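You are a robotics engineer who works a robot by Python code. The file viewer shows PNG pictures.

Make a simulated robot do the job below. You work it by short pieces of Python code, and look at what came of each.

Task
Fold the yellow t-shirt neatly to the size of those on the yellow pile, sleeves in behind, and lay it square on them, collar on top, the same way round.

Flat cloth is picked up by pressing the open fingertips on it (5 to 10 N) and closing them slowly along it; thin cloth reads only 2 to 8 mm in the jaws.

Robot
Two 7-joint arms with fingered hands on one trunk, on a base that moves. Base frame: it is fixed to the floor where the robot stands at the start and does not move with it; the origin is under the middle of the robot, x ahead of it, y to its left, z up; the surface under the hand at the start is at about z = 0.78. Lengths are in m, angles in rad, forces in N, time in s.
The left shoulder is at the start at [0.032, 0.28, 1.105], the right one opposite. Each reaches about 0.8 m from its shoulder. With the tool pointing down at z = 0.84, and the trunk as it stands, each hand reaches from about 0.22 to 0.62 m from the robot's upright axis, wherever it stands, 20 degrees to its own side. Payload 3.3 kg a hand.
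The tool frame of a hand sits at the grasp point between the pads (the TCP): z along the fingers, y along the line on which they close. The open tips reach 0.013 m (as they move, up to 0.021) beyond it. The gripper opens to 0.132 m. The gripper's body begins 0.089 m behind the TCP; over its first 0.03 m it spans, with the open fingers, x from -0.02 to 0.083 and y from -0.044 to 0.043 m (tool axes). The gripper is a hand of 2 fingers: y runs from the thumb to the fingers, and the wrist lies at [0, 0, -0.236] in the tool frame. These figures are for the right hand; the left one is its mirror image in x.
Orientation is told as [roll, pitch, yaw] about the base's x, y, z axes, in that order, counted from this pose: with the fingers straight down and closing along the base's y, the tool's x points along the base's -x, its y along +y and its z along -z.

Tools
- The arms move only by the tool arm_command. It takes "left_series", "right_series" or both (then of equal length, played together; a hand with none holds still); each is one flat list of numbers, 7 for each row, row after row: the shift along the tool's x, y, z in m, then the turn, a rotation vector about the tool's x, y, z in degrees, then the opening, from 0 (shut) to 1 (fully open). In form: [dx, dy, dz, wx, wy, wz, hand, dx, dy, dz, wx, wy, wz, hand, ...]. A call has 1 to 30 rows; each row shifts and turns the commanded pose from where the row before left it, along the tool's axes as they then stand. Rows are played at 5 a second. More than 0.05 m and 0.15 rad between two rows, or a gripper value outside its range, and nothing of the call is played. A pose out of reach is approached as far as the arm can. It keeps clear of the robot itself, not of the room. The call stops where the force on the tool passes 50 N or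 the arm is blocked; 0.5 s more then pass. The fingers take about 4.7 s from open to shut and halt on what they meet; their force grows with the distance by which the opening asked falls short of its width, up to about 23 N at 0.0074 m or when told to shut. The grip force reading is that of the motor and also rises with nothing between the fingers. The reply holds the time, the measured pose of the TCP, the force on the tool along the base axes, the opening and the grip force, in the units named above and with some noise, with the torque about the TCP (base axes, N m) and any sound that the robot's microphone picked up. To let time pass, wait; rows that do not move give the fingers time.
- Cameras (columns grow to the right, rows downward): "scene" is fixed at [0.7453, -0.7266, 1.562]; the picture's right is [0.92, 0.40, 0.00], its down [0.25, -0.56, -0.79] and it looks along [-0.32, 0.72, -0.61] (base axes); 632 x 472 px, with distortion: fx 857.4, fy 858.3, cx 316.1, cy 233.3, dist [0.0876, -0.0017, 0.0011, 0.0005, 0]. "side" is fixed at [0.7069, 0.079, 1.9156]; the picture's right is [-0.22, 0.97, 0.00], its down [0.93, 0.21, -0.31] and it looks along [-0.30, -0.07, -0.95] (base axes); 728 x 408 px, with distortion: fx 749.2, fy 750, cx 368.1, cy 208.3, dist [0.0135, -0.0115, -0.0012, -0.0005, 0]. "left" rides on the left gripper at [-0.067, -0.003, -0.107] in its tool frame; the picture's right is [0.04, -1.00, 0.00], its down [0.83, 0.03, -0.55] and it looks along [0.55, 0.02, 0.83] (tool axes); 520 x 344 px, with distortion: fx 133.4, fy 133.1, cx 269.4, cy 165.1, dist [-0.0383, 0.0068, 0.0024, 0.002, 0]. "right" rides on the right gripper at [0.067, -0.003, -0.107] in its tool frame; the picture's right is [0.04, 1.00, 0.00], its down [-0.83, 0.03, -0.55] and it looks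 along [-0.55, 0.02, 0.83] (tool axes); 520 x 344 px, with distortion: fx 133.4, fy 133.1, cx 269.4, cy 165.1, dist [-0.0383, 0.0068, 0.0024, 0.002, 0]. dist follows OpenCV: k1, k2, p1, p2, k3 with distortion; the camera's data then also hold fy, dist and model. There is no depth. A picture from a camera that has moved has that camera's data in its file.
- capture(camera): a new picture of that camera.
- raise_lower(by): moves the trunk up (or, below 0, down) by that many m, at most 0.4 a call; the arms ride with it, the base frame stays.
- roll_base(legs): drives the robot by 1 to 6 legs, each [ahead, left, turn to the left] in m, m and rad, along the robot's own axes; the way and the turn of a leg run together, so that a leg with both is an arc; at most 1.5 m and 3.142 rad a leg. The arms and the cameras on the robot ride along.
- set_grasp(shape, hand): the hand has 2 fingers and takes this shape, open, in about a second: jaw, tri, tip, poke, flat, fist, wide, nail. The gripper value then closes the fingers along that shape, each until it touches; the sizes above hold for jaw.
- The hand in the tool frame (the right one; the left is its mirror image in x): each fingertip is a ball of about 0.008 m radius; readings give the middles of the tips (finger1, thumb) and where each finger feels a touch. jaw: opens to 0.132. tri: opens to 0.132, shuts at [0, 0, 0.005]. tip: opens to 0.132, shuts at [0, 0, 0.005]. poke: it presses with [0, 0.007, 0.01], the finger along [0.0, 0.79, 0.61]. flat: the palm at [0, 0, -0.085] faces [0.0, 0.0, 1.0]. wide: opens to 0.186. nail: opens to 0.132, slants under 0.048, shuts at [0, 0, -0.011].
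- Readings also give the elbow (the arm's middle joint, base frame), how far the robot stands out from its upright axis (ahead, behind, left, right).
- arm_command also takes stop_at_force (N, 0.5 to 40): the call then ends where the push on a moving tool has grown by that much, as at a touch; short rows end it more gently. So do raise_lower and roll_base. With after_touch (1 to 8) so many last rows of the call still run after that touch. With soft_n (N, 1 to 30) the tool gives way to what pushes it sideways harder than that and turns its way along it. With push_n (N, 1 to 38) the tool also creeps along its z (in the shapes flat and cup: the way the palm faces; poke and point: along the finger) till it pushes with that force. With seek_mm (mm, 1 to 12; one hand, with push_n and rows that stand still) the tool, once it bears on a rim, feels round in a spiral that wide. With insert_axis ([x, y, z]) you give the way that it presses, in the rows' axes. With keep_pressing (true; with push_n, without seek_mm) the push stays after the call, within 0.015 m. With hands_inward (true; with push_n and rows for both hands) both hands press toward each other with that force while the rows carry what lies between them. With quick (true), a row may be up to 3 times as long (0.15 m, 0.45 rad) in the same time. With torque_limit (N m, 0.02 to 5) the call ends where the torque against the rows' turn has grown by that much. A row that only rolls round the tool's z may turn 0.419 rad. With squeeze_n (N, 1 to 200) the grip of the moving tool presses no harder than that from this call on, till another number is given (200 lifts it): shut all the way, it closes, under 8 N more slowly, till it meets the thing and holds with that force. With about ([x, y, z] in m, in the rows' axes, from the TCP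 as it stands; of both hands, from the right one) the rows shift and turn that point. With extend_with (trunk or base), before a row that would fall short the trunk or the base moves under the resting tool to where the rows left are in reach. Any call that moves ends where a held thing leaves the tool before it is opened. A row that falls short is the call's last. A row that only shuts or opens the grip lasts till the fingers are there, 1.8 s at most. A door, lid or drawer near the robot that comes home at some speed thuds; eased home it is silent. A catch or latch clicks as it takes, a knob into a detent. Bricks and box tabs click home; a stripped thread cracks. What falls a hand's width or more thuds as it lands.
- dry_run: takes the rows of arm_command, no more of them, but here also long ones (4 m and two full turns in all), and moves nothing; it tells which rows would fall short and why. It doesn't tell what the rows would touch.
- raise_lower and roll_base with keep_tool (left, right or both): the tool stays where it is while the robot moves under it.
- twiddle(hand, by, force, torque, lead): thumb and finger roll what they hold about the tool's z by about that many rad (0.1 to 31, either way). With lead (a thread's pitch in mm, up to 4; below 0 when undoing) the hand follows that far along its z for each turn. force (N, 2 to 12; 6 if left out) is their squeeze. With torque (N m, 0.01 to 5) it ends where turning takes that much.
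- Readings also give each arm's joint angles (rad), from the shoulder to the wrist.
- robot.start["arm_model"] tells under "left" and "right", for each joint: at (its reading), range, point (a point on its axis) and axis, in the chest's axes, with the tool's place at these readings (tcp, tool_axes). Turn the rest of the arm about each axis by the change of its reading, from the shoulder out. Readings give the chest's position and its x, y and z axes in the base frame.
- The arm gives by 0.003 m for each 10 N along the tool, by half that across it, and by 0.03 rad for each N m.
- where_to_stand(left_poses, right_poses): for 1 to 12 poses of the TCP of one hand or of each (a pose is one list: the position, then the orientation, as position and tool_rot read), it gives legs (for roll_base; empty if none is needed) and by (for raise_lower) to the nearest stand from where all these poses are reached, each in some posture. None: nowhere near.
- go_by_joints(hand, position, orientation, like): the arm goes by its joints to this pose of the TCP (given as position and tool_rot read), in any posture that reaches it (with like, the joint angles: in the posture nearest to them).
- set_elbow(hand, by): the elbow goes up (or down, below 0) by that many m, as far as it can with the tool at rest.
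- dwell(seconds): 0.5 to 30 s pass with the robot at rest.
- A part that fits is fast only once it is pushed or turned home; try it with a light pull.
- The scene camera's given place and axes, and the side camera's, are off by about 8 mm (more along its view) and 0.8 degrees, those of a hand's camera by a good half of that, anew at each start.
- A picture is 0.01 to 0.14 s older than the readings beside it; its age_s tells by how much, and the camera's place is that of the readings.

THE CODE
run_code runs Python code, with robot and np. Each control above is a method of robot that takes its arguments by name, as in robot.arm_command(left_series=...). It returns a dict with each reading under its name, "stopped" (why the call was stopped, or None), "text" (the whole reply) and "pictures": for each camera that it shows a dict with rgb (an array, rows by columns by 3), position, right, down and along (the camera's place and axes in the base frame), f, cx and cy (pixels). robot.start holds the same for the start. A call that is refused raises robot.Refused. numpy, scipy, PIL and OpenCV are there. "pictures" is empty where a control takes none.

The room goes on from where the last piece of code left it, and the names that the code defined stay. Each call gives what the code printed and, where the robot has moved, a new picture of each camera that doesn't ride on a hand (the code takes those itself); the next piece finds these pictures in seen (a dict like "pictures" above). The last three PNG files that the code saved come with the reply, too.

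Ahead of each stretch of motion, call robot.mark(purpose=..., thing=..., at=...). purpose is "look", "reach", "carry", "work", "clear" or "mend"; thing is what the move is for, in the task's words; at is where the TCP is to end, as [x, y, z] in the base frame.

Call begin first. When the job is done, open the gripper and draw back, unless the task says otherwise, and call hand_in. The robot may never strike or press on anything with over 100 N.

Request:
begin()

```text
The code runs in /workdir/runs/start0.
clock: 0.0
left_position: [0.376, 0.162, 1.0097]
left_tool_rot: [0.002, 0.002, 0.0]
left_force: [0.0, 0.0, 0.0]
left_ft_torque: [0.0, 0.0, 0.0]
left_finger_gap: 0.1318
left_grip_force: 0.1
left_shape: jaw
left_fingertips: [[0.0002, 0.0739, 0.0056], [-0.0006, -0.0748, 0.0049]]
left_joint angles: [2.522, 0.243, -2.047, 1.719, -1.227, 0.815, -1.733]
left_elbow: [0.223, 0.326, 1.322]
right_position: [0.3798, -0.1529, 1.0404]
right_tool_rot: [0.002, 0.005, 0.0]
right_force: [0.0, 0.0, 0.0]
right_ft_torque: [0.0, 0.0, 0.0]
right_finger_gap: 0.1318
right_grip_force: 0.1
right_shape: jaw
right_fingertips: [[0.0001, 0.0735, 0.0054], [-0.0004, -0.0731, 0.005]]
right_joint angles: [2.602, 0.168, -2.114, 1.607, -1.216, 0.942, 1.34]
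right_elbow: [0.208, -0.305, 1.338]
trunk travel left (down, up): [-0.387, 0.374]
robot x, y, heading: [-0.0008, -0.0019, -0.002]
stands out: [0.47, 0.28, 0.39, 0.37]
chest position: [0.0162, 0.0001, 1.1054]
chest axes: [[0.9981, 0.0, -0.0613], [0.0, 1.0, -0.0001], [0.0613, 0.0001, 0.9981]]
at 0 s; pictures: scene, side
```

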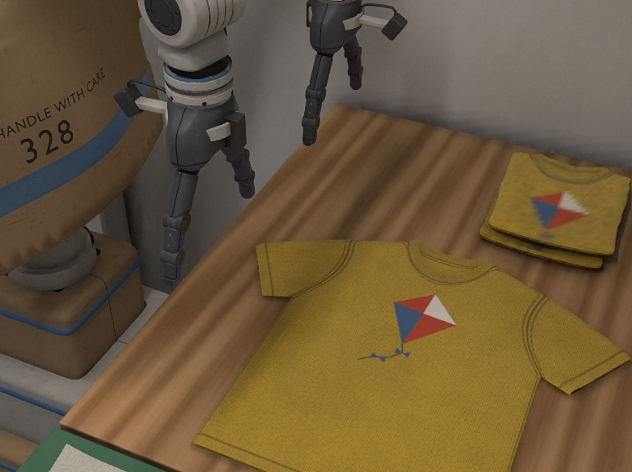

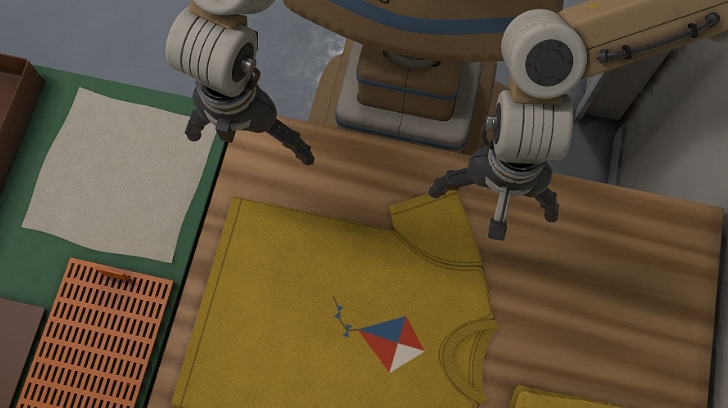

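```python
import numpy as np, cv2
from PIL import Image
print(robot.start.keys())
for k,v in robot.start['pictures'].items():
    print(k,{a:b for a,b in v.items() if a!='rgb'})
print(robot.start['arm_model'])
P={}
for c in ['scene','side','left','right']:
    r=robot.capture(camera=c)
    P[c]=r['pictures'][c]
    print(c,{a:b for a,b in P[c].items() if a!='rgb'})
def up(img,s): return cv2.resize(img,None,fx=s,fy=s,interpolation=cv2.INTER_CUBIC)
Image.fromarray(up(P['scene']['rgb'],2)).save('a.png')
Image.fromarray(up(P['left']['rgb'],2)).save('b.png')
Image.fromarray(up(P['right']['rgb'],2)).save('c.png')
```

```text
dict_keys(['stopped', 'text', 'clock', 'left_position', 'left_tool_rot', 'left_force', 'left_ft_torque', 'left_finger_gap', 'left_grip_force', 'left_shape', 'left_fingertips', 'left_joint angles', 'left_elbow', 'right_position', 'right_tool_rot', 'right_force', 'right_ft_torque', 'right_finger_gap', 'right_grip_force', 'right_shape', 'right_fingertips', 'right_joint angles', 'right_elbow', 'trunk travel left (down, up)', 'robot x, y, heading', 'stands out', 'chest position', 'chest axes', 'pictures', 'arm_model'])
scene {'position': array([ 0.7453, -0.7266,  1.562 ]), 'right': array([0.9153, 0.4029, 0.    ]), 'down': array([ 0.2466, -0.5602, -0.7908]), 'along': array([-0.3186,  0.7238, -0.6121]), 'f': 857.4, 'cx': 316.1, 'cy': 233.3, 'fy': 858.3, 'dist': array([ 0.0876, -0.0017,  0.0011,  0.0005,  0.    ]), 'model': 'radial', 'age_s': 0.031}
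right {'position': array([ 0.3144, -0.1562,  1.1467]), 'right': array([-4.010e-02,  9.992e-01,  9.000e-04]), 'down': array([0.8352, 0.033 , 0.5491]), 'along': array([ 0.5485,  0.0227, -0.8358]), 'f': 133.4, 'cx': 269.4, 'cy': 165.1, 'fy': 133.1, 'dist': array([-0.0383,  0.0068,  0.0024,  0.002 ,  0.    ]), 'model': 'radial', 'age_s': 0.047}
left {'position': array([0.4432, 0.1595, 1.1155]), 'right': array([-4.230e-02, -9.991e-01, -2.000e-04]), 'down': array([-0.8315,  0.0351,  0.5543]), 'along': array([-0.5538,  0.0236, -0.8323]), 'f': 133.4, 'cx': 269.4, 'cy': 165.1, 'fy': 133.1, 'dist': array([-0.0383,  0.0068,  0.0024,  0.002 ,  0.    ]), 'model': 'radial', 'age_s': 0.041}
side {'position': array([0.7069, 0.079 , 1.9156]), 'right': array([-0.2231,  0.9748,  0.    ]), 'down': array([ 0.9271,  0.2122, -0.3089]), 'along': array([-0.3012, -0.0689, -0.9511]), 'f': 749.2, 'cx': 368.1, 'cy': 208.3, 'fy': 750.0, 'dist': array([ 0.0135, -0.0115, -0.0012, -0.0005,  0.    ]), 'model': 'radial', 'age_s': 0.029}
{'left': {'at': [2.52148, 0.2433, -2.04779, 1.7195, -1.22609, 0.81577, -1.73398], 'range': [[-1.15192, 2.96706], [-0.40143, 2.56563], [-2.56563, 2.56563], [0.03491, 2.51327], [-1.46608, 1.46608], [-2.00713, 2.00713], [-3.00197, 3.00197]], 'point': [[0.0159, 0.2141, 0.0008], [0.0159, 0.2801, 0.0008], [0.0649, 0.3012, 0.07], [0.1934, 0.3258, 0.2288], [0.2923, 0.1531, 0.2096], [0.3461, 0.1615, 0.1644], [0.3496, 0.1616, 0.1095]], 'axis': [[0.0, -1.0, -0.0001], [-0.8159, -0.0001, 0.5781], [-0.5611, -0.2409, -0.7919], [0.6609, 0.4456, -0.6038], [-0.6288, -0.1104, -0.7697], [-0.1623, 0.9867, -0.009], [-0.0633, -0.0013, 0.998]], 'slides': [False, False, False, False, False, False, False], 'tcp': [0.3611, 0.1618, -0.0715], 'tool_axes': [[-0.998, -0.0001, -0.0633], [-0.0002, 1.0, 0.0013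], [0.0633, 0.0013, -0.998]]}, 'right': {'at': [2.60263, 0.16738, -2.11377, 1.60797, -1.21684, 0.943, 1.34024], 'range': [[-1.15192, 2.96706], [-0.40143, 2.56563], [-2.56563, 2.56563], [0.03491, 2.51327], [-1.46608, 1.46608], [-2.00713, 2.00713], [-3.00197, 3.00197]], 'point': [[0.0159, -0.2143, 0.0008], [0.0159, -0.2803, 0.0007], [0.0598, -0.2949, 0.0748], [0.177, -0.305, 0.2437], [0.2904, -0.1405, 0.2335], [0.3486, -0.1535, 0.1953], [0.3519, -0.1534, 0.1404]], 'axis': [[0.0, -1.0, -0.0001], [0.8601, 0.0001, -0.5101], [0.503, -0.1667, 0.8481], [-0.6925, 0.5094, 0.5108], [0.5219, -0.1352, 0.8423], [0.2273, 0.9737, 0.0155], [0.0606, 0.0017, -0.9982]], 'slides': [False, False, False, False, False, False, False], 'tcp': [0.3629, -0.1531, -0.0406], 'tool_axes': [[-0.9982, -0.0007, -0.0606], [-0.0008, 1.0, 0.0017], [0.0606, 0.0017, -0.9982]]}}
scene {'position': array([ 0.7453, -0.7266,  1.562 ]), 'right': array([0.9153, 0.4029, 0.    ]), 'down': array([ 0.2466, -0.5602, -0.7908]), 'along': array([-0.3186,  0.7238, -0.6121]), 'f': 857.4, 'cx': 316.1, 'cy': 233.3, 'fy': 858.3, 'dist': array([ 0.0876, -0.0017,  0.0011,  0.0005,  0.    ]), 'model': 'radial', 'age_s': 0.031}
side {'position': array([0.7069, 0.079 , 1.9156]), 'right': array([-0.2231,  0.9748,  0.    ]), 'down': array([ 0.9271,  0.2122, -0.3089]), 'along': array([-0.3012, -0.0689, -0.9511]), 'f': 749.2, 'cx': 368.1, 'cy': 208.3, 'fy': 750.0, 'dist': array([ 0.0135, -0.0115, -0.0012, -0.0005,  0.    ]), 'model': 'radial', 'age_s': 0.029}
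left {'position': array([0.4432, 0.1595, 1.1155]), 'right': array([-4.230e-02, -9.991e-01, -2.000e-04]), 'down': array([-0.8315,  0.0351,  0.5543]), 'along': array([-0.5538,  0.0236, -0.8323]), 'f': 133.4, 'cx': 269.4, 'cy': 165.1, 'fy': 133.1, 'dist': array([-0.0383,  0.0068,  0.0024,  0.002 ,  0.    ]), 'model': 'radial', 'age_s': 0.041}
right {'position': array([ 0.3144, -0.1562,  1.1467]), 'right': array([-4.010e-02,  9.992e-01,  9.000e-04]), 'down': array([0.8352, 0.033 , 0.5491]), 'along': array([ 0.5485,  0.0227, -0.8358]), 'f': 133.4, 'cx': 269.4, 'cy': 165.1, 'fy': 133.1, 'dist': array([-0.0383,  0.0068,  0.0024,  0.002 ,  0.    ]), 'model': 'radial', 'age_s': 0.047}
at 0 s; pictures: a.png, b.png, c.png
```

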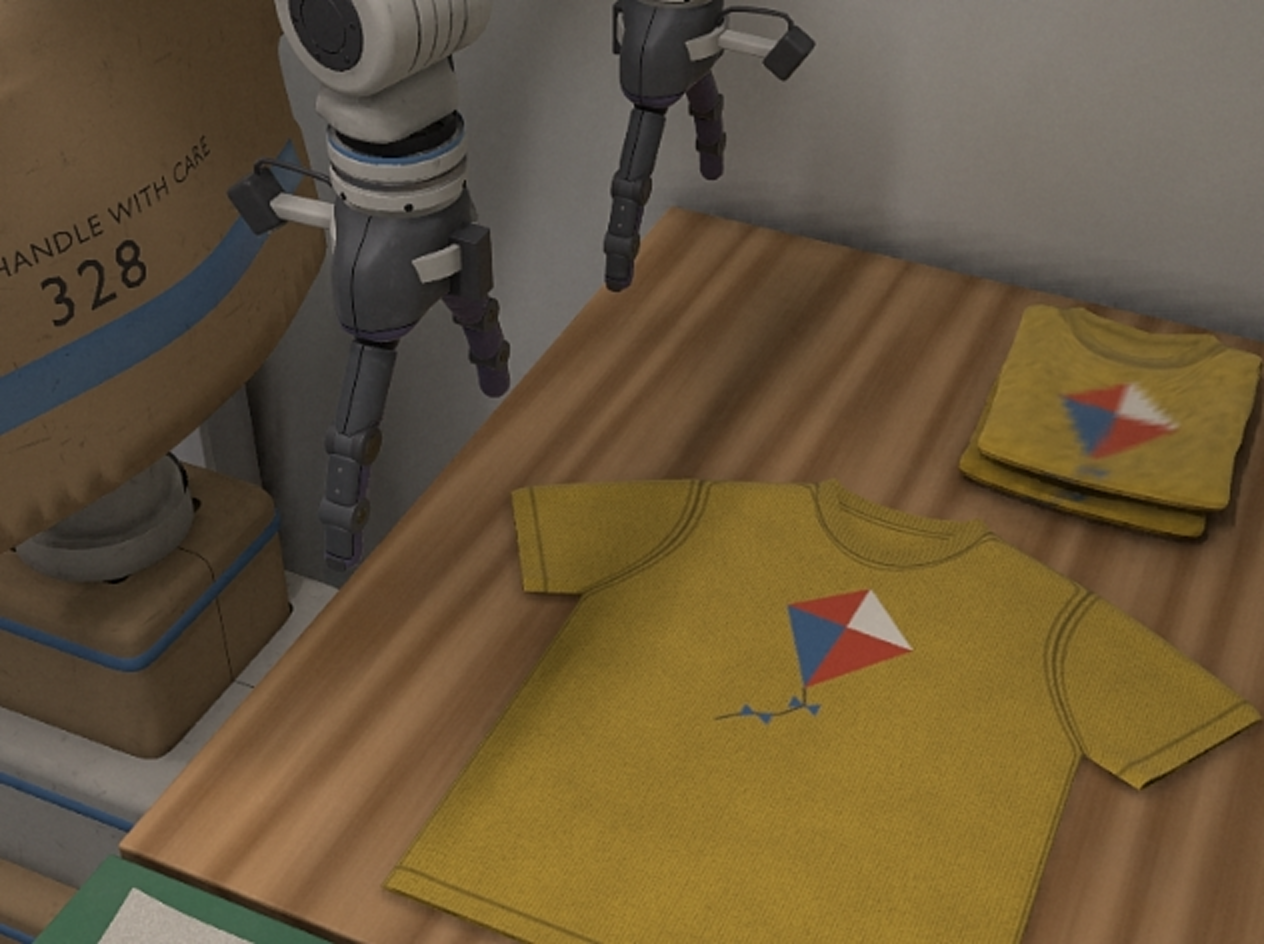

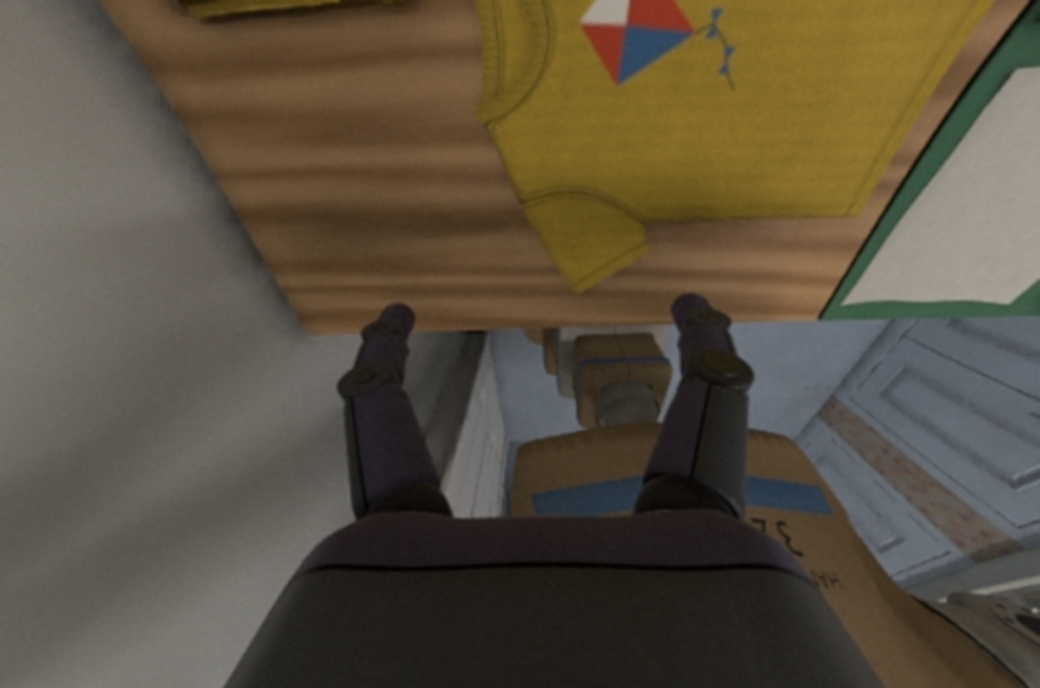

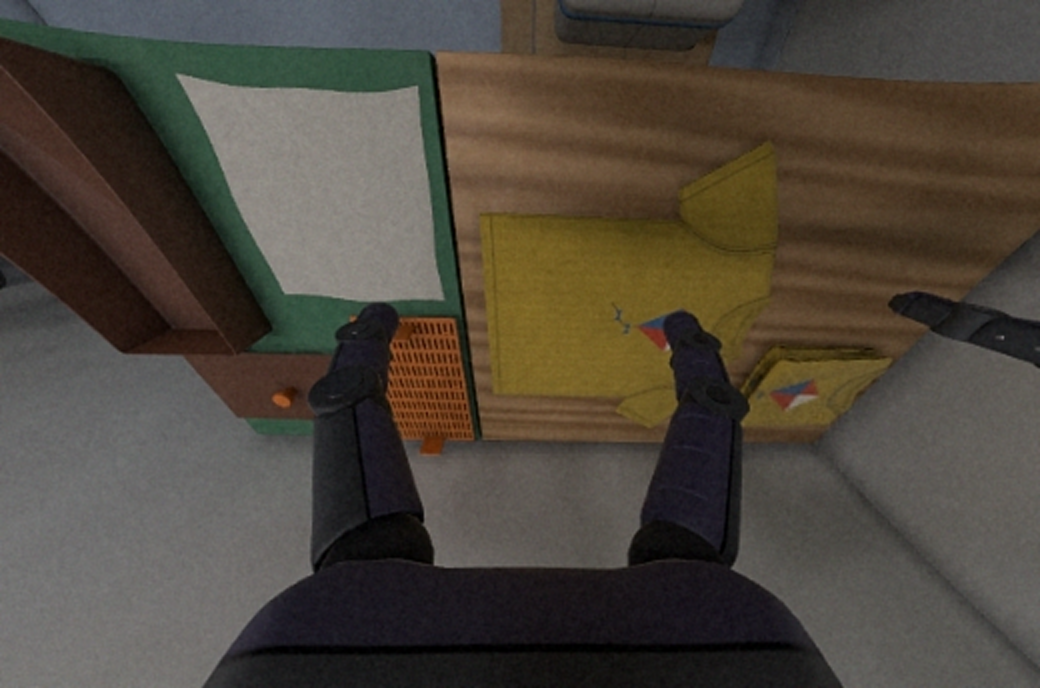

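```python
def proj(c,X):
    X=np.asarray(X,float); d=X-c['position']
    x=d@c['right']; y=d@c['down']; z=d@c['along']
    z=np.where(z<1e-3,1e-3,z)
    x=x/z;y=y/z
    k1,k2,p1,p2,k3=c['dist']; r2=x*x+y*y
    f=1+k1*r2+k2*r2**2+k3*r2**3
    xd=x*f+2*p1*x*y+p2*(r2+2*x*x); yd=y*f+p1*(r2+2*y*y)+2*p2*x*y
    return np.stack([c['f']*xd+c['cx'],c['fy']*yd+c['cy']],-1)
def ray(c,uv):
    K=np.array([[c['f'],0,c['cx']],[0,c['fy'],c['cy']],[0,0,1]])
    p=cv2.undistortPointsIter(np.array(uv,float).reshape(-1,1,2),K,np.array(c['dist'],float),None,None,(3,100,1e-9)).reshape(-1,2)
    return p[:,:1]*c['right']+p[:,1:]*c['down']+c['along']
def bp(c,uv,z=0.78):
    d=ray(c,uv); t=(z-c['position'][2])/d[:,2]
    return c['position']+d*t[:,None]
def top(c,z=0.78,xr=(0.15,1.0),yr=(-0.45,0.65),s=1000,grid=True,gain=1.4,step=0.05):
    # picture: up=+x, left=+y
    xs=np.arange(xr[1],xr[0],-1/s); ys=np.arange(yr[1],yr[0],-1/s)
    Y,X=np.meshgrid(ys,xs)
    uv=proj(c,np.stack([X,Y,np.full_like(X,z)],-1)).astype(np.float32)
    im=cv2.remap(c['rgb'],uv[...,0],uv[...,1],cv2.INTER_CUBIC)
    im=np.clip(im*gain,0,255).astype(np.uint8)
    if grid:
        ov=im.copy()
        for x in np.arange(np.ceil(xr[0]/step)*step,xr[1],step):
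            r=int(round((xr[1]-x)*s)); cv2.line(ov,(0,r),(im.shape[1],r),(255,255,255),1); cv2.putText(im,'%.2f'%x,(2,r-2),0,0.4,(0,255,255),1);cv2.putText(ov,'%.2f'%x,(2,r-2),0,0.4,(0,255,255),1)
        for y in np.arange(np.ceil(yr[0]/step)*step,yr[1],step):
            q=int(round((yr[1]-y)*s)); cv2.line(ov,(q,0),(q,im.shape[0]),(255,255,255),1); cv2.putText(im,'%.2f'%y,(q+2,12),0,0.4,(0,255,255),1);cv2.putText(ov,'%.2f'%y,(q+2,12),0,0.4,(0,255,255),1)
        im=cv2.addWeighted(im,0.75,ov,0.25,0)
    return im
def sv(im,n): Image.fromarray(im).save(n)
sv(top(P['scene']),'a.png'); sv(top(P['side']),'b.png'); sv(top(P['right']),'c.png')
```

```text
at 0 s; pictures: a.png, b.png, c.png
```

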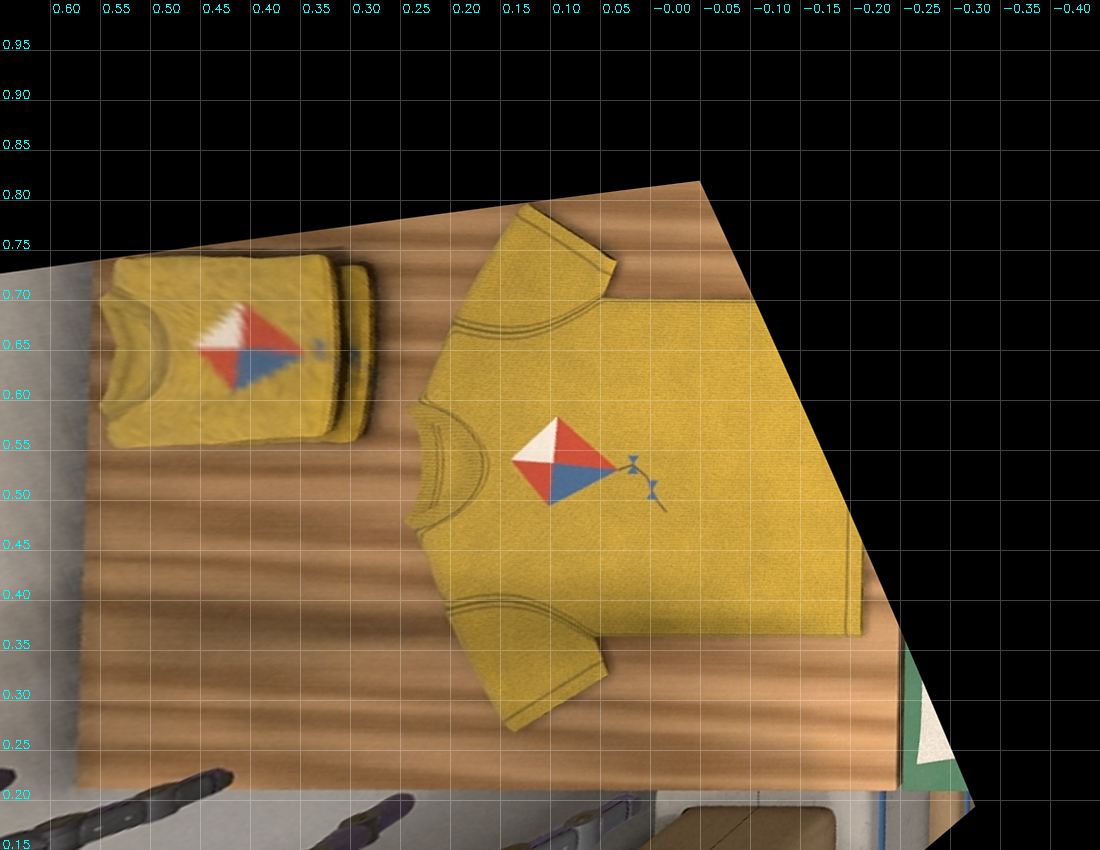

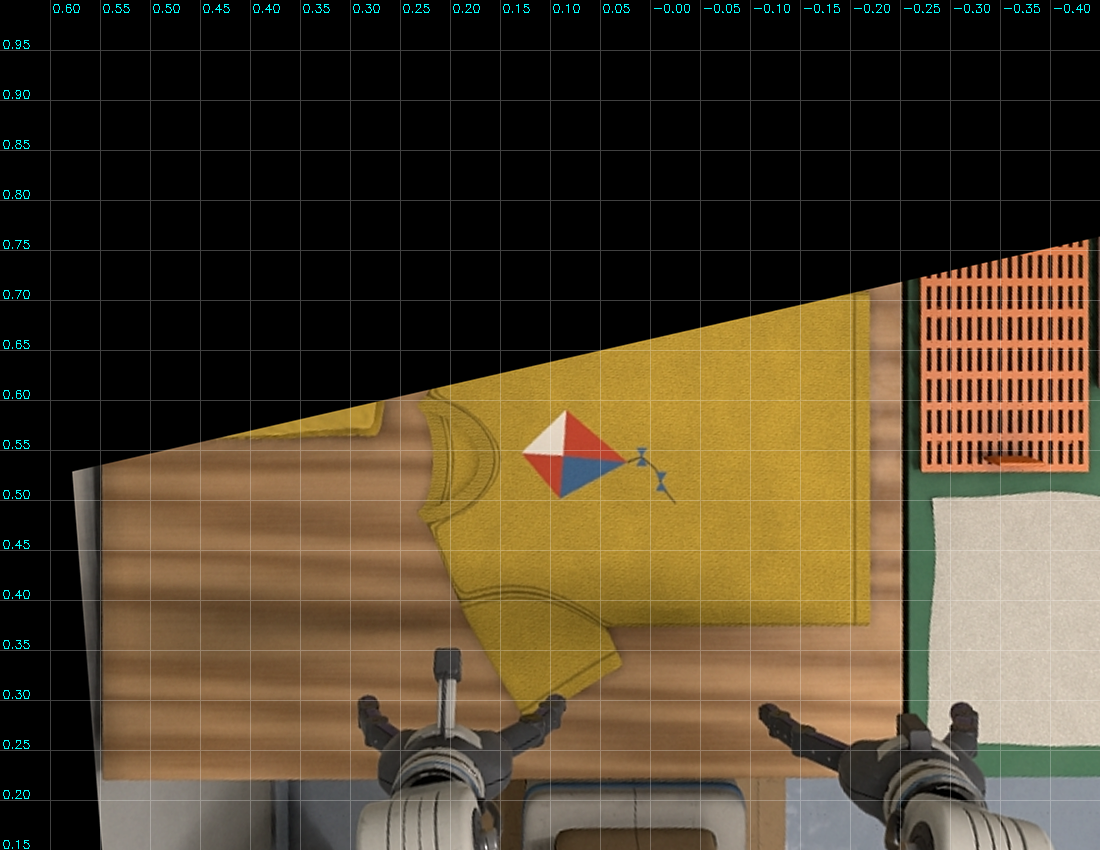

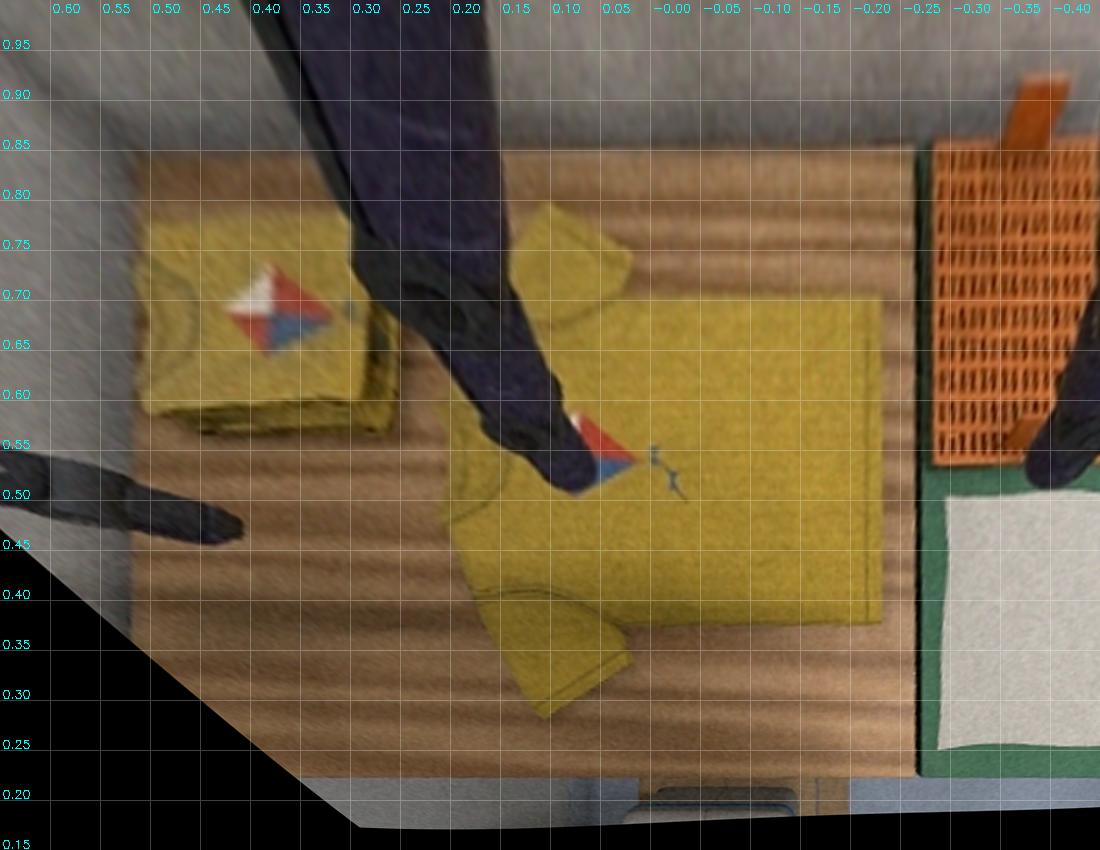

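```python
from scipy.spatial.transform import Rotation as Ro
R0=np.diag([-1.,1,-1])
def rpy2R(r): return Ro.from_euler('xyz',r).as_matrix()@R0
def R2rpy(R): return Ro.from_matrix(R@R0.T).as_euler('xyz')
def ori(yaw,lean_x=0,lean_y=0):
    # yaw deg; fingers lean toward +x by lean_x deg, toward +y by lean_y deg
    v=np.radians([lean_y,-lean_x,0])
    return Ro.from_rotvec(v).as_matrix()@Ro.from_euler('z',np.radians(yaw)).as_matrix()@R0
print(ori(0,30,0)[:,2],ori(0,0,30)[:,2])
def pose(p,R): return list(map(float,p))+list(map(float,R2rpy(R)))
def wts(L=None,Rr=None):
    kw={}
    if L: kw['left_poses']=L
    if Rr: kw['right_poses']=Rr
    try:
        r=robot.where_to_stand(**kw); print(r if not isinstance(r,dict) else r.get('text',r))
    except Exception as e: print('ERR',e)
wts([pose([0.45,0.19,0.79],ori(90))],[pose([0.45,-0.19,0.79],ori(90))])
wts([pose([0.63,0.19,0.79],ori(90))],[pose([0.63,-0.19,0.79],ori(90))])
wts([pose([0.73,0.28,0.83],ori(0))],[pose([0.58,0.28,0.83],ori(0))])
wts([pose([0.73,0.28,0.83],ori(0,20,35)),pose([0.73,0.5,1.04],ori(0,20,35))],[pose([0.58,0.28,0.83],ori(0,20,35)),pose([0.58,0.5,1.04],ori(0,20,35))])
wts([pose([0.73,0.28,0.83],ori(0,35,35)),pose([0.73,0.5,1.04],ori(0,35,35))],[pose([0.58,0.28,0.83],ori(0,35,35)),pose([0.58,0.5,1.04],ori(0,35,35))])
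wts([pose([0.73,0.28,0.83],ori(0))])
sv(up(np.clip(P['side']['rgb']*1.5,0,255).astype(np.uint8),2),'a.png')
```

```text
[ 0.5        0.        -0.8660254] [ 0.         0.5       -0.8660254]
legs: []
by: 0.0
legs: [[0.15, 0.075, 0.0]]
by: -0.1
legs: None
by: None
legs: None
by: None
legs: None
by: None
legs: [[0.075, 0.075, 0.0], [0.0, 0.0, -1.047]]
by: 0.0
at 0 s; pictures: scene, side, a.png
```

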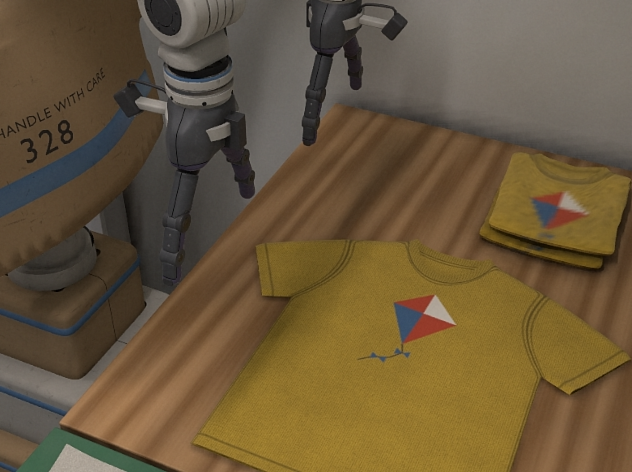

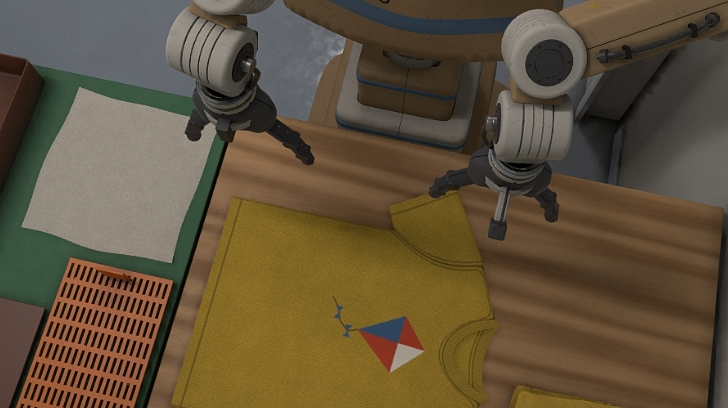

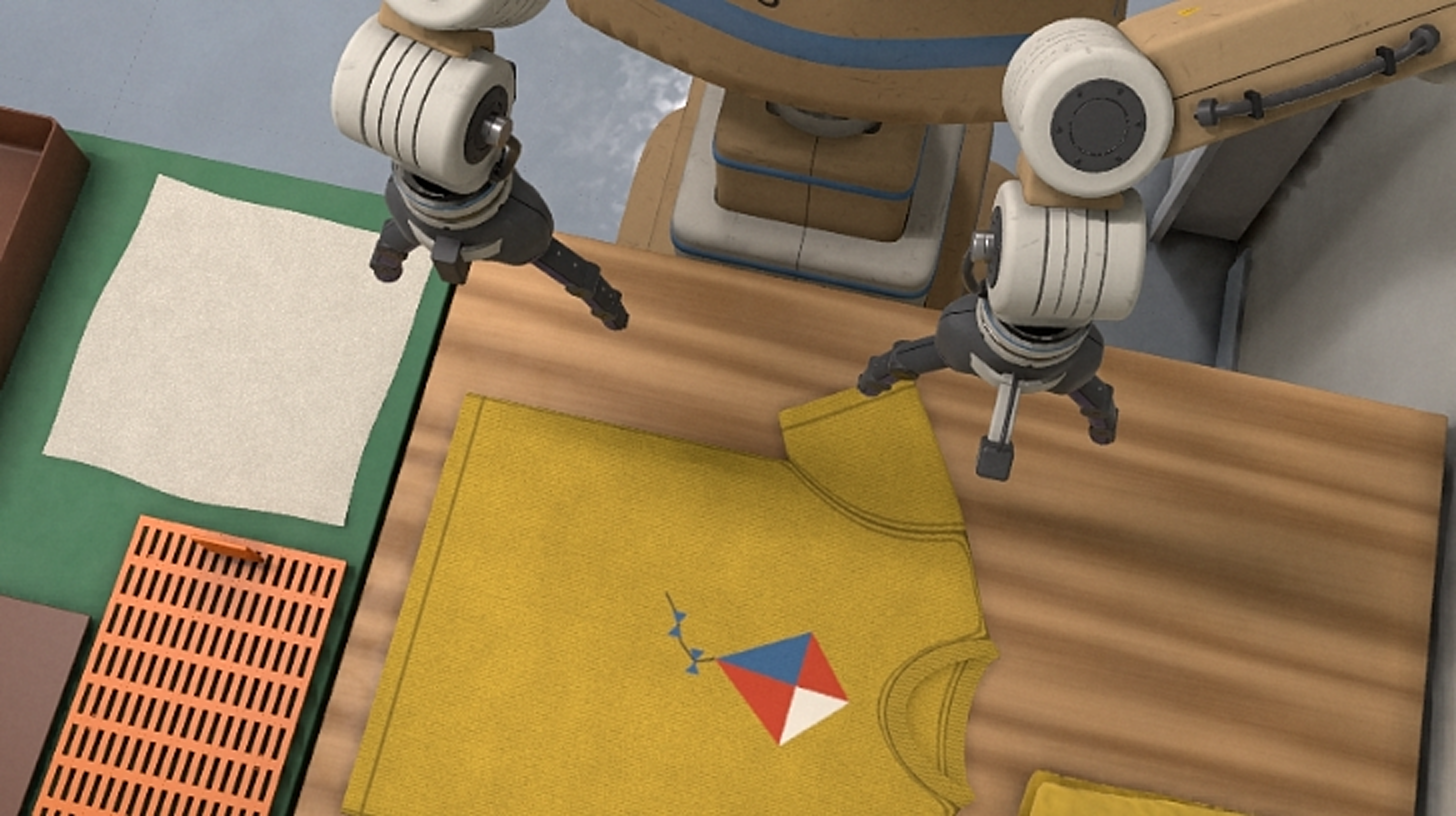

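```python
AM=robot.start['arm_model']
CH0=np.array(robot.start['chest position']); CA0=np.array(robot.start['chest axes']).T
def rotax(a,t):
    a=np.asarray(a,float);a=a/np.linalg.norm(a);K=np.array([[0,-a[2],a[1]],[a[2],0,-a[0]],[-a[1],a[0],0]])
    return np.eye(3)+np.sin(t)*K+(1-np.cos(t))*K@K
def fk(h,q,ch=CH0,ca=CA0):
    m=AM[h]; R=ca.copy(); t=ch.copy(); pts=[];axs=[]
    for i in range(7):
        p=np.array(m['point'][i]); a=np.array(m['axis'][i])
        pts.append(R@p+t); axs.append(R@a)
        Ri=rotax(a,q[i]-m['at'][i]); t=t+R@(p-Ri@p); R=R@Ri
    return R@np.array(m['tcp'])+t, R@np.array(m['tool_axes']).T, np.array(pts), np.array(axs)
for h in ['left','right']:
    p,R,pts,axs=fk(h,AM[h]['at']); print(p,R2rpy(R)); print(pts.round(3))
    print(np.linalg.norm(pts[3]-pts[1]),np.linalg.norm(pts[5]-pts[3]))
def ik(h,p,R,q0=None,ch=CH0,ca=CA0,it=150,marg=0.05):
    m=AM[h]; q=np.array(m['at'] if q0 is None else q0,float); rg=np.array(m['range'])
    lo=rg[:,0]+marg; hi=rg[:,1]-marg
    for k in range(it):
        pp,RR,pts,axs=fk(h,q,ch,ca)
        e=np.r_[p-pp,0.25*Ro.from_matrix(R@RR.T).as_rotvec()]
        if np.linalg.norm(e)<2e-4: break
        J=np.vstack([np.cross(axs,pp-pts).T,0.25*axs.T])
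        act=np.ones(7)
        for _ in range(3):
            Jm=J*act
            dq=Jm.T@np.linalg.solve(Jm@Jm.T+1e-3*np.eye(6),e)
            bad=((q<=lo+1e-6)&(dq<0))|((q>=hi-1e-6)&(dq>0))
            if not bad.any(): break
            act[bad]=0
        n=np.abs(dq).max()
        if n>0.3:dq*=0.3/n
        q=np.clip(q+dq,lo,hi)
    return q,np.linalg.norm(e),pts
def tri(obs):
    A=np.zeros((3,3));b=np.zeros(3)
    for c,uv in obs:
        d=ray(c,[uv])[0];d/=np.linalg.norm(d);M=np.eye(3)-np.outer(d,d);A+=M;b+=M@c['position']
    X=np.linalg.solve(A,b)
    return X,[np.round(proj(c,X)-uv,1) for c,uv in obs]
# column corner, blue band of the upper brown box (front right)
print(tri([(P['scene'],(137/2,668/2)),(P['side'],(722/2,165/2))]))
print(tri([(P['scene'],(277/2,520/2)),(P['side'],(907/2,197/2))]))
print(tri([(P['scene'],(150/2,757/2)),(P['side'],(724/2,207/2))]))
# kite points
print(tri([(P['scene'],(871/2,589/2)),(P['side'],(848/2,701/2)),]))
print(tri([(P['scene'],(386/2,886/2)),(P['side'],(467/2,393/2)),(P['right'],(481/2,213/2)),(P['left'],(857/2,215/2))]))
sv(up(np.clip(P['scene']['rgb'][130:300,450:632]*1.5,0,255).astype(np.uint8),6),'a.png')
sv(up(np.clip(P['right']['rgb'][150:230,350:470]*1.5,0,255).astype(np.uint8),8),'b.png')
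sv(up(np.clip(P['left']['rgb'][130:330,200:460]*1.7,0,255).astype(np.uint8),4),'c.png')
```

```text
[0.37223096 0.16189285 1.01188424] [ 0.0012049  -0.00200242  0.00011192]
[[0.032 0.214 1.105]
 [0.032 0.28  1.105]
 [0.085 0.301 1.171]
 [0.223 0.326 1.322]
 [0.321 0.153 1.297]
 [0.372 0.162 1.248]
 [0.372 0.162 1.193]]
0.2925330970634824 0.2333618946268959
[ 0.37592171 -0.15300406  1.04264668] [0.00162323 0.00070427 0.00070074]
[[ 0.032 -0.214  1.105]
 [ 0.032 -0.28   1.105]
 [ 0.08  -0.295  1.176]
 [ 0.208 -0.305  1.338]
 [ 0.32  -0.14   1.321]
 [ 0.376 -0.153  1.279]
 [ 0.376 -0.153  1.224]]
0.2925900885977543 0.23396678387271153
(array([ 0.09232503, -0.07514789,  0.7167883 ]), [array([5.6, 2.3]), array([-0.3, -4.7])])
(array([0.0937841 , 0.09241207, 0.72461662]), [array([3.1, 1.4]), array([-0.1, -2.9])])
(array([ 0.08672987, -0.0753747 ,  0.6247557 ]), [array([6.4, 2.6]), array([-0.3, -5.3])])
(array([0.5465164 , 0.12793848, 0.79008717]), [array([1.5, 0.5]), array([ 0.2, -1.5])])
(array([ 0.37473012, -0.21905703,  0.787415  ]), [array([1.9, 3.8]), array([-1.4, -2.5]), array([ 2.9, -0.4]), array([ 2.3, -0. ])])
at 0 s; pictures: a.png, b.png, c.png
```

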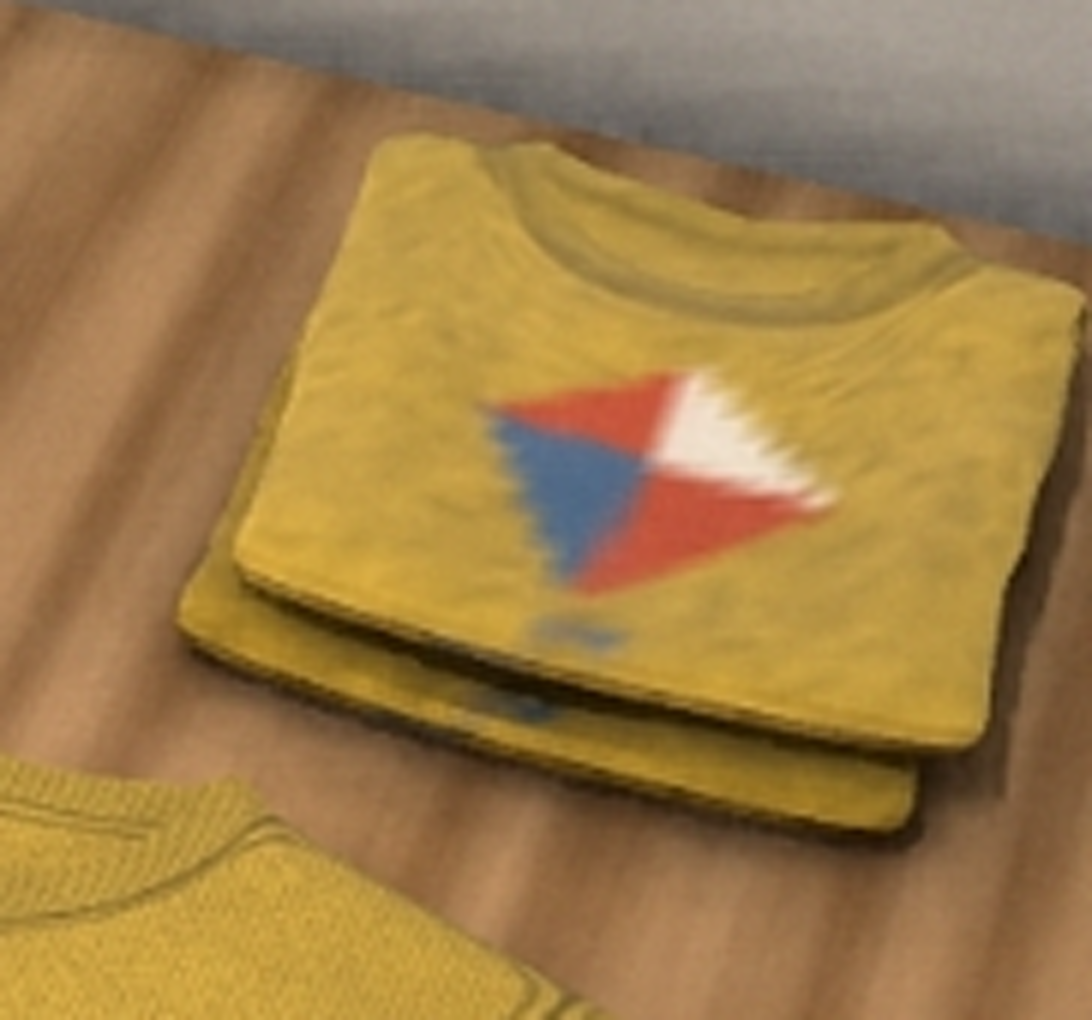

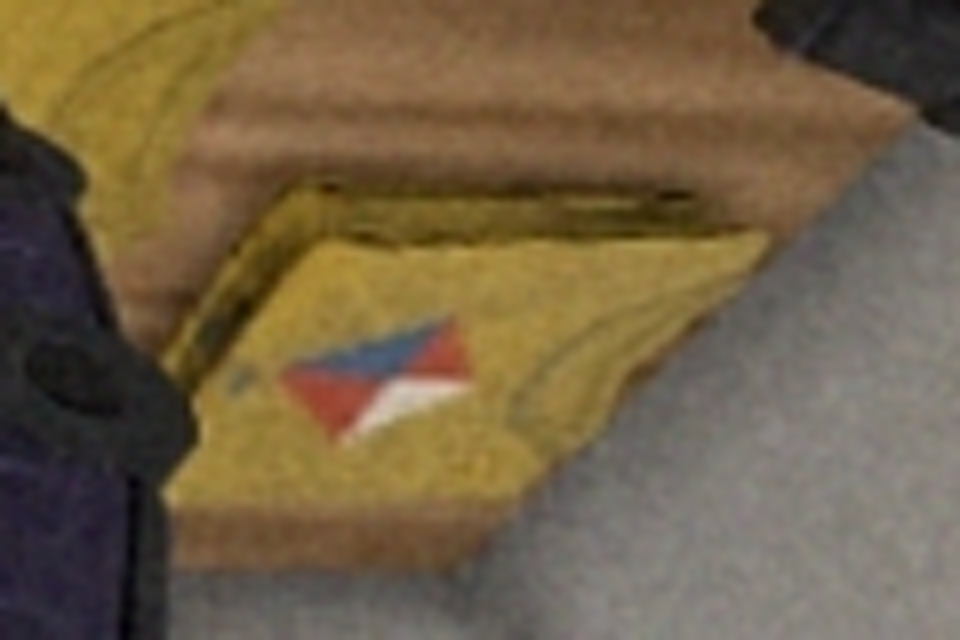

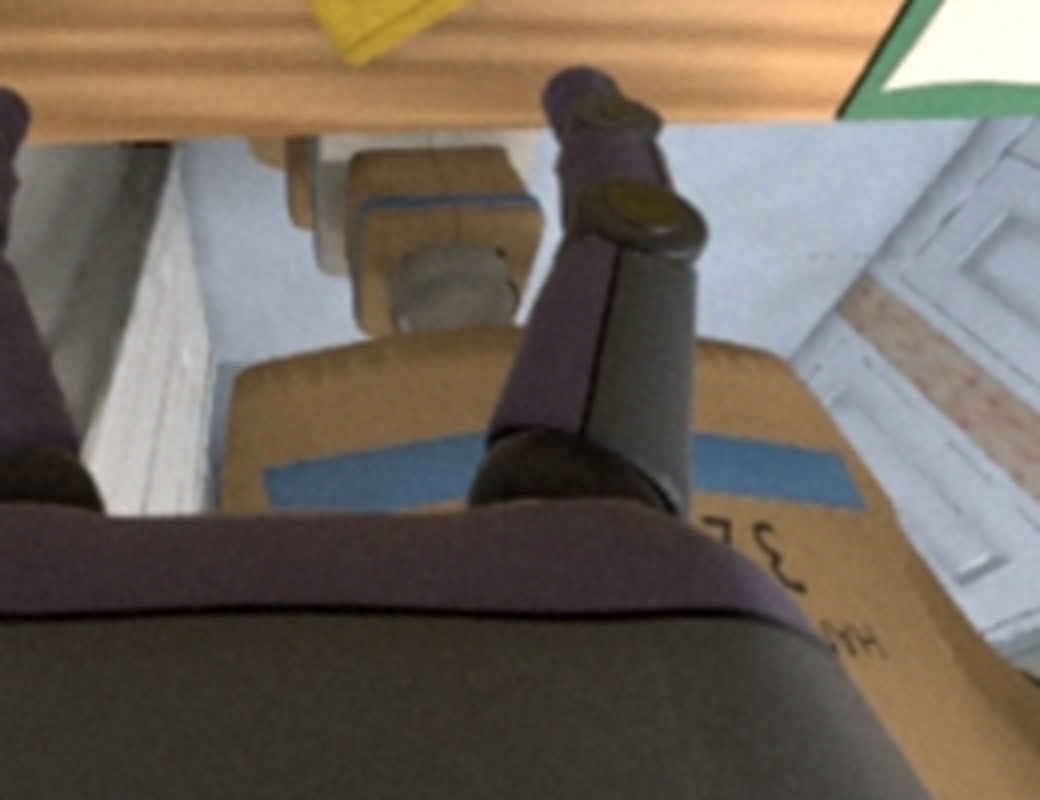

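```python
ST={h:(np.array(robot.start[h+'_position']),rpy2R(robot.start[h+'_tool_rot'])) for h in ['left','right']}
def row(p0,Ra,p1,Rb,g):
    return list(Ra.T@(np.array(p1)-p0))+list(np.degrees(Ro.from_matrix(Ra.T@Rb).as_rotvec()))+[g]
def dry(L=None,Rr=None,pr=True):
    kw={}
    for h,W in (('left',L),('right',Rr)):
        if W is None: continue
        p,R=ST[h]; s=[]
        for (p1,R1) in W:
            s+=row(p,R,p1,R1,0.5); p,R=np.array(p1),R1
        kw[h+'_series']=[float(v) for v in s]
    try:
        r=robot.dry_run(**kw)
        if pr: print(r['text'])
        return r
    except Exception as e: print('ERR',e)
for x,z in [(0.55,0.79),(0.6,0.79),(0.64,0.79),(0.68,0.79),(0.72,0.79),(0.68,0.55),(0.75,0.5),(0.6,1.1)]:
    print(x,z); dry([([x,0.28,z],ori(0))])
```

```text
0.55 0.79
every row is in reach
left fingertips at the last pose, as now bent (base frame): [[0.549, 0.354, 0.786], [0.549, 0.205, 0.786]]
0.6 0.79
left hand would fall short: row 1 (row 1: joint 3 at its end (1 is at the shoulder); short by 0.072 m and 0.0 rad; the last pose is in reach with the trunk moved by -0.05 m; with extend_with the robot looks for a place from which the rows are in reach)
left fingertips at the last pose, as now bent (base frame): [[0.599, 0.354, 0.786], [0.599, 0.205, 0.786]]
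0.64 0.79
left hand would fall short: row 1 (row 1: joint 3 at its end (1 is at the shoulder); short by 0.126 m and 0.0 rad; no clear posture reaches the last pose from here; it does with the base 0.1 m ahead and 0.0 to the left; it does with the tool turned by [0.0, -0.524, 0.0] rad about the base axes; with extend_with the robot looks for a place from which the rows are in reach)
left fingertips at the last pose, as now bent (base frame): [[0.639, 0.354, 0.786], [0.639, 0.205, 0.786]]
0.68 0.79
left hand would fall short: row 1 (row 1: joint 3 at its end (1 is at the shoulder); short by 0.173 m and 0.0 rad; no clear posture reaches the last pose from here; it does with the base 0.2 m ahead and 0.0 to the left; with extend_with the robot looks for a place from which the rows are in reach)
left fingertips at the last pose, as now bent (base frame): [[0.679, 0.354, 0.786], [0.679, 0.205, 0.787]]
0.72 0.79
left hand would fall short: row 1 (row 1: joint 3 at its end (1 is at the shoulder); short by 0.224 m and 0.0 rad; no clear posture reaches the last pose from here; it does with the base 0.2 m ahead and 0.0 to the left; with extend_with the robot looks for a place from which the rows are in reach)
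left fingertips at the last pose, as now bent (base frame): [[0.719, 0.354, 0.787], [0.719, 0.205, 0.787]]
0.68 0.55
left hand would fall short: row 1 (row 1: joint 3 at its end (1 is at the shoulder); short by 0.243 m and 0.0 rad; no clear posture reaches the last pose from here; it does with the base 0.1 m ahead and 0.0 to the left and the trunk moved by -0.3; with extend_with the robot looks for a place from which the rows are in reach)
left fingertips at the last pose, as now bent (base frame): [[0.679, 0.354, 0.546], [0.679, 0.205, 0.547]]
0.75 0.5
left hand would fall short: row 1 (row 1: joint 3 at its end (1 is at the shoulder); short by 0.345 m and 0.0 rad; no clear posture reaches the last pose from here; it does with the base 0.2 m ahead and 0.0 to the left and the trunk moved by -0.3; with extend_with the robot looks for a place from which the rows are in reach)
left fingertips at the last pose, as now bent (base frame): [[0.749, 0.354, 0.497], [0.749, 0.205, 0.497]]
0.6 1.1
left hand would fall short: row 1 (row 1: joint 3, 5 at its end (1 is at the shoulder); short by 0.152 m and 0.0 rad; no clear posture reaches the last pose from here; it does with the base 0.1 m ahead and 0.0 to the left and the trunk moved by 0.15; it does with the tool turned by [0.0, -0.524, 0.0] rad about the base axes; with extend_with the robot looks for a place from which the rows are in reach)
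left fingertips at the last pose, as now bent (base frame): [[0.599, 0.354, 1.096], [0.599, 0.205, 1.096]]
at 0 s; pictures: scene, side
```

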